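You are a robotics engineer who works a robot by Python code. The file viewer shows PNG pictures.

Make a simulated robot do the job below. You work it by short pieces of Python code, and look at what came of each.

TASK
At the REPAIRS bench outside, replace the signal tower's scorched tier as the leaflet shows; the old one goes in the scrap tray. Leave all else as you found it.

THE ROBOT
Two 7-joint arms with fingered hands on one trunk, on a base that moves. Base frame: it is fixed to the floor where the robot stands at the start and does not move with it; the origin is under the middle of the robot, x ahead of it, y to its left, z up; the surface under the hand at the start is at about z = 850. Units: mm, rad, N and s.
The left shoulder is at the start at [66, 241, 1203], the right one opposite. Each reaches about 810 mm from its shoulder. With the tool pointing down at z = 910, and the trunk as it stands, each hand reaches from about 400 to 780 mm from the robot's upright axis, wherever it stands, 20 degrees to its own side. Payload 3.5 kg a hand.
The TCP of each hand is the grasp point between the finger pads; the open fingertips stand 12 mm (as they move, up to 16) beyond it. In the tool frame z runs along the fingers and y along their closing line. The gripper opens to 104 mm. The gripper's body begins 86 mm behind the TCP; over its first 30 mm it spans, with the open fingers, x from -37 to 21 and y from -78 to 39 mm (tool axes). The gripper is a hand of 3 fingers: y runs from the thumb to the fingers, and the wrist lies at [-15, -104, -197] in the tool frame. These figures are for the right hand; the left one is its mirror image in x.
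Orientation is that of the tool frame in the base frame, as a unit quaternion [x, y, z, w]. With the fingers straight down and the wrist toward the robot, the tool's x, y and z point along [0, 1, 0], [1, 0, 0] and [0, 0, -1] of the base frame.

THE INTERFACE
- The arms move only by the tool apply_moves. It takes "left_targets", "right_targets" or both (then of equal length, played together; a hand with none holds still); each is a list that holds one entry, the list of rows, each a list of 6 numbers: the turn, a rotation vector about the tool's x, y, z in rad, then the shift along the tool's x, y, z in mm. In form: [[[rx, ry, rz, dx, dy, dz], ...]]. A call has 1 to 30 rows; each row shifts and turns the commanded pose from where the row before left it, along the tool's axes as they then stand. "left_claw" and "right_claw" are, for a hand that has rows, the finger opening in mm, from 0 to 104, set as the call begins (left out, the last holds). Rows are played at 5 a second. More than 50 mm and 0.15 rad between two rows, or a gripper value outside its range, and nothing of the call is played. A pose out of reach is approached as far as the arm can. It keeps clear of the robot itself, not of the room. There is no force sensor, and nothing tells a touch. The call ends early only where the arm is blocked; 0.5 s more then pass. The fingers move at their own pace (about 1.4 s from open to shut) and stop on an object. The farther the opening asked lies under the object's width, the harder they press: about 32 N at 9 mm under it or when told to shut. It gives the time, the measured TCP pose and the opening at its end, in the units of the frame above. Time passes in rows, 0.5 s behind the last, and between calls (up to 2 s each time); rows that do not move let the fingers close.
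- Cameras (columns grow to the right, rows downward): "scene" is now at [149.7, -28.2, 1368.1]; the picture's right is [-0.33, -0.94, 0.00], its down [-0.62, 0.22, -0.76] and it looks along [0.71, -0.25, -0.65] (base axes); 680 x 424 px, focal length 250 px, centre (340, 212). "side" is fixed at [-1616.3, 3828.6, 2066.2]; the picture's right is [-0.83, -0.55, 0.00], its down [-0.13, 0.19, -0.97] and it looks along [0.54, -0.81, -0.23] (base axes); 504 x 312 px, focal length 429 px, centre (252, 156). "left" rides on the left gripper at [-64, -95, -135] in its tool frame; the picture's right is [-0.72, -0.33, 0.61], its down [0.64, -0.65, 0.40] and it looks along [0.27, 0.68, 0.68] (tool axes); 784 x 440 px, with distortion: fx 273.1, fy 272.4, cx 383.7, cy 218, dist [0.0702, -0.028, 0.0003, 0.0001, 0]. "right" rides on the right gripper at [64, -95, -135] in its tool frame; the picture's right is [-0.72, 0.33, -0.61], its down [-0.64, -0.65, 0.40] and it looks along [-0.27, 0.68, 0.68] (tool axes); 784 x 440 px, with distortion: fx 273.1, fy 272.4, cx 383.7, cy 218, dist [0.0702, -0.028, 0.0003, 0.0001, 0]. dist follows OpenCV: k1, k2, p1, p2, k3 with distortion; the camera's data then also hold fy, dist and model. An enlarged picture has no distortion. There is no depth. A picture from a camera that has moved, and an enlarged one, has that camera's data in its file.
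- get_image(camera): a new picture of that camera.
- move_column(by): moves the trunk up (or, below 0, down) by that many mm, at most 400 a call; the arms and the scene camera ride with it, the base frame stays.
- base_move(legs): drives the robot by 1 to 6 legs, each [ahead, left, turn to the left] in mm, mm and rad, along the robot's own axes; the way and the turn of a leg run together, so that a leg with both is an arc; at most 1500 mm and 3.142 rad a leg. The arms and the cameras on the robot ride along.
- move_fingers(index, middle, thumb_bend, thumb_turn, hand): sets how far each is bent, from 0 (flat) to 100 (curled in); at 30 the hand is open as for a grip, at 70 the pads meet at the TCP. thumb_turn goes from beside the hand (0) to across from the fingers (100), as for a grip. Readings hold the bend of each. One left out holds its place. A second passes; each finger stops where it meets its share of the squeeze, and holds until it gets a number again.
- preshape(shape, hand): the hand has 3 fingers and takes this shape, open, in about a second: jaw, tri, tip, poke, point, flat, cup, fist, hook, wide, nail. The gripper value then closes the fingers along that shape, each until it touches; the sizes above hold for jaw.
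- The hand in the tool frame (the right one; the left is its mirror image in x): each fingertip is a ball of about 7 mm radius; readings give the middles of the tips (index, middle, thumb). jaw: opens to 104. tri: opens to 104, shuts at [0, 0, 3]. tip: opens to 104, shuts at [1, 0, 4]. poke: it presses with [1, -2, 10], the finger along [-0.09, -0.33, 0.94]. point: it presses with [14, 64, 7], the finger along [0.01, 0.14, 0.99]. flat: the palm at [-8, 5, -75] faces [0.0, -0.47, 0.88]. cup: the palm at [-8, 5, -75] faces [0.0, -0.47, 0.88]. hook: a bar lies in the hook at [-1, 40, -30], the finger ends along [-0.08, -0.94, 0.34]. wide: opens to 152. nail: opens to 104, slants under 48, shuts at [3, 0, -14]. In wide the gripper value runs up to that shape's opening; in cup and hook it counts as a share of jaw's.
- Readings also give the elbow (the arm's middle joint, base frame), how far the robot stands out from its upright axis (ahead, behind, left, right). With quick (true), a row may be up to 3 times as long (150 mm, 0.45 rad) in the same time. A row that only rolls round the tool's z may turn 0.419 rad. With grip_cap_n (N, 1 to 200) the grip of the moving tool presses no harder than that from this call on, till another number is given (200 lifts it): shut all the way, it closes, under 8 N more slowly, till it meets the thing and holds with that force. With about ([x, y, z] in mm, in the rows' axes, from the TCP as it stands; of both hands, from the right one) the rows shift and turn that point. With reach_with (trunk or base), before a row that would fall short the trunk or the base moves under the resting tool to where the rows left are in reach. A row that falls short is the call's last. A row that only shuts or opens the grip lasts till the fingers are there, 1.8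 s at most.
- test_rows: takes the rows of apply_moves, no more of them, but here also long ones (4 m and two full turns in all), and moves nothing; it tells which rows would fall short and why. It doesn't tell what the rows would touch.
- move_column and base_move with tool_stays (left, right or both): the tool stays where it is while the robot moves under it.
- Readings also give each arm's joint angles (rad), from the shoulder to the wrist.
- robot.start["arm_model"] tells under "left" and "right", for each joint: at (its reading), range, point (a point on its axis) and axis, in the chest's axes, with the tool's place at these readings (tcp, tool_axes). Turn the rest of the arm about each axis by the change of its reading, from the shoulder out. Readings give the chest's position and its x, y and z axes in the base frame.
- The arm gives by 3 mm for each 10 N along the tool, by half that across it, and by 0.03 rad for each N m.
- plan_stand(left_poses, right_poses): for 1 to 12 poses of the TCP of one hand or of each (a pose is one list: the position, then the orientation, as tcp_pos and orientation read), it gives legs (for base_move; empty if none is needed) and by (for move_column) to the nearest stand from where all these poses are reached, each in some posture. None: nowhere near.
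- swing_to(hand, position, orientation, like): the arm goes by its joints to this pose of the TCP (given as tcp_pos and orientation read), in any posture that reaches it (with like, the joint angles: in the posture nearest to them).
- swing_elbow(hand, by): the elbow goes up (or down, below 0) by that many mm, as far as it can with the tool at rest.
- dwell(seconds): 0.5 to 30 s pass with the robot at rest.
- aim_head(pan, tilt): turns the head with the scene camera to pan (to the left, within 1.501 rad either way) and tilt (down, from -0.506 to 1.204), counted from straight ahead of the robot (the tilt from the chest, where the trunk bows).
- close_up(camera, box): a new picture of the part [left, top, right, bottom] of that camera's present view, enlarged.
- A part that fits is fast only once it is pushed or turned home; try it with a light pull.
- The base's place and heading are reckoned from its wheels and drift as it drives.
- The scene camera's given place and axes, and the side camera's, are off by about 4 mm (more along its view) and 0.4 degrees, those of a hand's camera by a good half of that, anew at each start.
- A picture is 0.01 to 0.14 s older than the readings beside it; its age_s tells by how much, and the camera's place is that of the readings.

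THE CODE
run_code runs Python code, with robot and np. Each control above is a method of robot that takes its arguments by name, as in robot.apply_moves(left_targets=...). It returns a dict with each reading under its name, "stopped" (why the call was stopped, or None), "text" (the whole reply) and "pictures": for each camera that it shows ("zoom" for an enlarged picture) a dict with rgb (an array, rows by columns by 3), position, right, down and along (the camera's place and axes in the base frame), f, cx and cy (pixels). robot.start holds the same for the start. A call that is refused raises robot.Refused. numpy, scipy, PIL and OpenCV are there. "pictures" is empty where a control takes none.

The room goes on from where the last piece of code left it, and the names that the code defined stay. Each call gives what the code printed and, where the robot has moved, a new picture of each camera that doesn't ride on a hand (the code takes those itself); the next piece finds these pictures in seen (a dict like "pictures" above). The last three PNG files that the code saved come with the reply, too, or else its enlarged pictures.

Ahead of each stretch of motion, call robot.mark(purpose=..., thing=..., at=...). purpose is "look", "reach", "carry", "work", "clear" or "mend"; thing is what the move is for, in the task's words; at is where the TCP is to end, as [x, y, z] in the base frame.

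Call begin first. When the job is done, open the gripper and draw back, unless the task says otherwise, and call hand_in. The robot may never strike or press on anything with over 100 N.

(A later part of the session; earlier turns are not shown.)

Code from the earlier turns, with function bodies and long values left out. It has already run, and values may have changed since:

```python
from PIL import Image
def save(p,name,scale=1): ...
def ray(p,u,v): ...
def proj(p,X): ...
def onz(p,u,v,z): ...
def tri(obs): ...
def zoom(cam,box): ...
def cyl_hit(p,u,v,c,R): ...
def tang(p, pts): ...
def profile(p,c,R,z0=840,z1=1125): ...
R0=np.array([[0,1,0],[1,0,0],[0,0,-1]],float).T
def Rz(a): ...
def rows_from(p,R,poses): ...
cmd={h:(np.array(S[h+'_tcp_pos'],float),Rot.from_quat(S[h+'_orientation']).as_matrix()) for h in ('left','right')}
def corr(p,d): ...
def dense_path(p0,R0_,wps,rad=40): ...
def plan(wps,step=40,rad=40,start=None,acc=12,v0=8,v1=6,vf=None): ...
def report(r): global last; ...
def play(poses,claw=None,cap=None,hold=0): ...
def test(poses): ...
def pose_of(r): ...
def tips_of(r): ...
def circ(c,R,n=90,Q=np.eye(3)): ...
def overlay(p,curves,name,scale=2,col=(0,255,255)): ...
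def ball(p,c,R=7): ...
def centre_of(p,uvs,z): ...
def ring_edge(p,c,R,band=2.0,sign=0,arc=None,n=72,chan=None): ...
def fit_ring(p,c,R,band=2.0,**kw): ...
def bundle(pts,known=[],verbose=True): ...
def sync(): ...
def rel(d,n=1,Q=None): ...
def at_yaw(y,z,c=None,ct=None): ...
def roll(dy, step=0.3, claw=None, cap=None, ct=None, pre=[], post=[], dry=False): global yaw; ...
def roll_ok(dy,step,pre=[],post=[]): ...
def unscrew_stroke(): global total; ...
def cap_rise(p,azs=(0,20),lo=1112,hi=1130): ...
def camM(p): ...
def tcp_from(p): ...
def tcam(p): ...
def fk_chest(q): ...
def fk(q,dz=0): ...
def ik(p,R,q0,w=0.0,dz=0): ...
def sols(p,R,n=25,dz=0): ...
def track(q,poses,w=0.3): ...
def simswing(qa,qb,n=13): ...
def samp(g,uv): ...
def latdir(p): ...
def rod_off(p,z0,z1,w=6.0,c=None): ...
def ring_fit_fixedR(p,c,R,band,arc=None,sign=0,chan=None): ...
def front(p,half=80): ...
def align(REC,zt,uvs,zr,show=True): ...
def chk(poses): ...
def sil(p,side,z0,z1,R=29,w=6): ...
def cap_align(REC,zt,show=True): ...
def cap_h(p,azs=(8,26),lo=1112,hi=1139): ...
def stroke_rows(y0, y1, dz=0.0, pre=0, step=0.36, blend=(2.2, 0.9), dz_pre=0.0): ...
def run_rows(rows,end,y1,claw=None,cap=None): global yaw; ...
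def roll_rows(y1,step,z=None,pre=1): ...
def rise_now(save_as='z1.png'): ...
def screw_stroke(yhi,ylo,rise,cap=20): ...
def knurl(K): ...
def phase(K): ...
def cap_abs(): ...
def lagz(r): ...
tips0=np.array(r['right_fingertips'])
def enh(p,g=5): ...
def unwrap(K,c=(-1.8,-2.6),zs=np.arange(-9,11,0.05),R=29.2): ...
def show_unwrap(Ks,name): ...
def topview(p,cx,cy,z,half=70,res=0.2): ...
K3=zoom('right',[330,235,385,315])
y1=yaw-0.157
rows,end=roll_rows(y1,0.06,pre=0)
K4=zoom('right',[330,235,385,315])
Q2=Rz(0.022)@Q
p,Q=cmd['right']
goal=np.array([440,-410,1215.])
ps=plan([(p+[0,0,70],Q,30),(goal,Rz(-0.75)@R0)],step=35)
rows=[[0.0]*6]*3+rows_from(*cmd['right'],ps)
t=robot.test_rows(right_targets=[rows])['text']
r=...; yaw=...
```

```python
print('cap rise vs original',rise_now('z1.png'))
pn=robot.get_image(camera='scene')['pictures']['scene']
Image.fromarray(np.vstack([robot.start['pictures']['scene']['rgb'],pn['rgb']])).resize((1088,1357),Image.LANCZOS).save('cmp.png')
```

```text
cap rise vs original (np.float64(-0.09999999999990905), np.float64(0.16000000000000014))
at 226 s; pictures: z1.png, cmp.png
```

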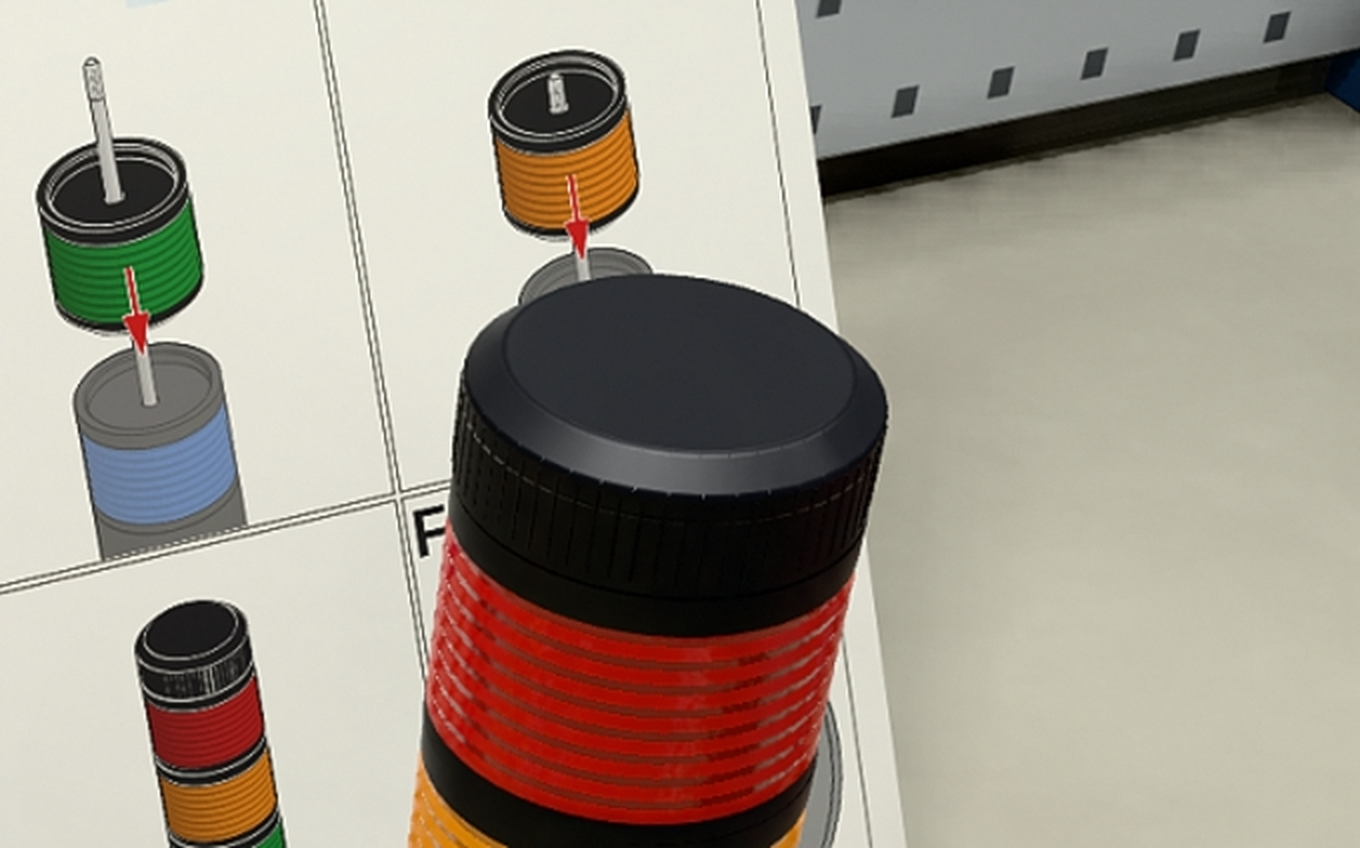

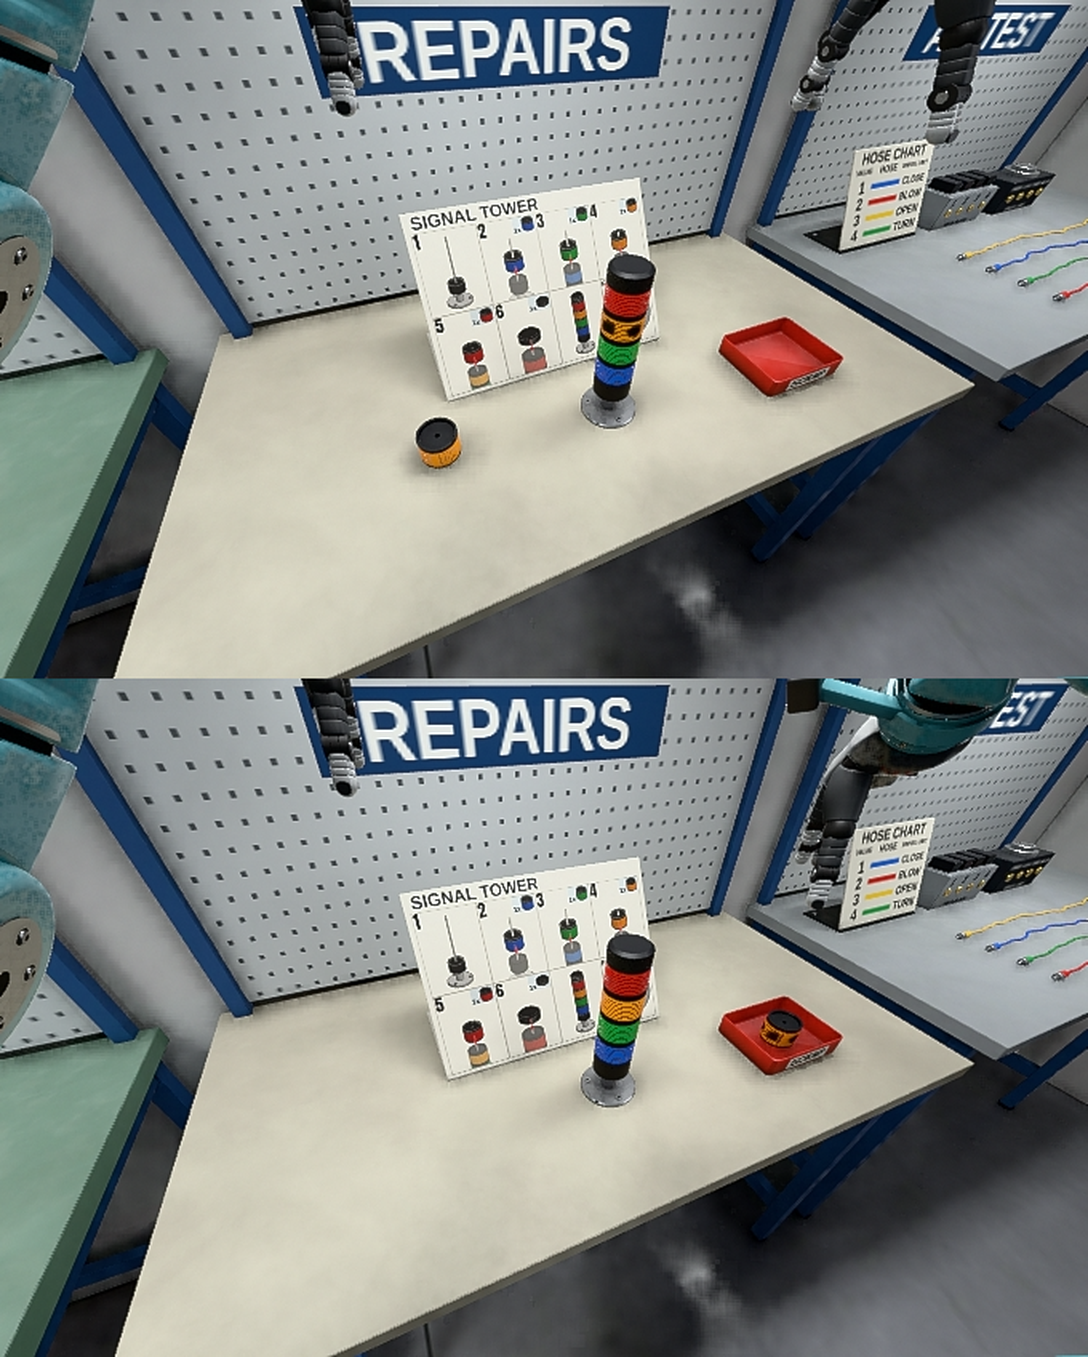

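Request:
hand_in()

```text
Handed in.
```

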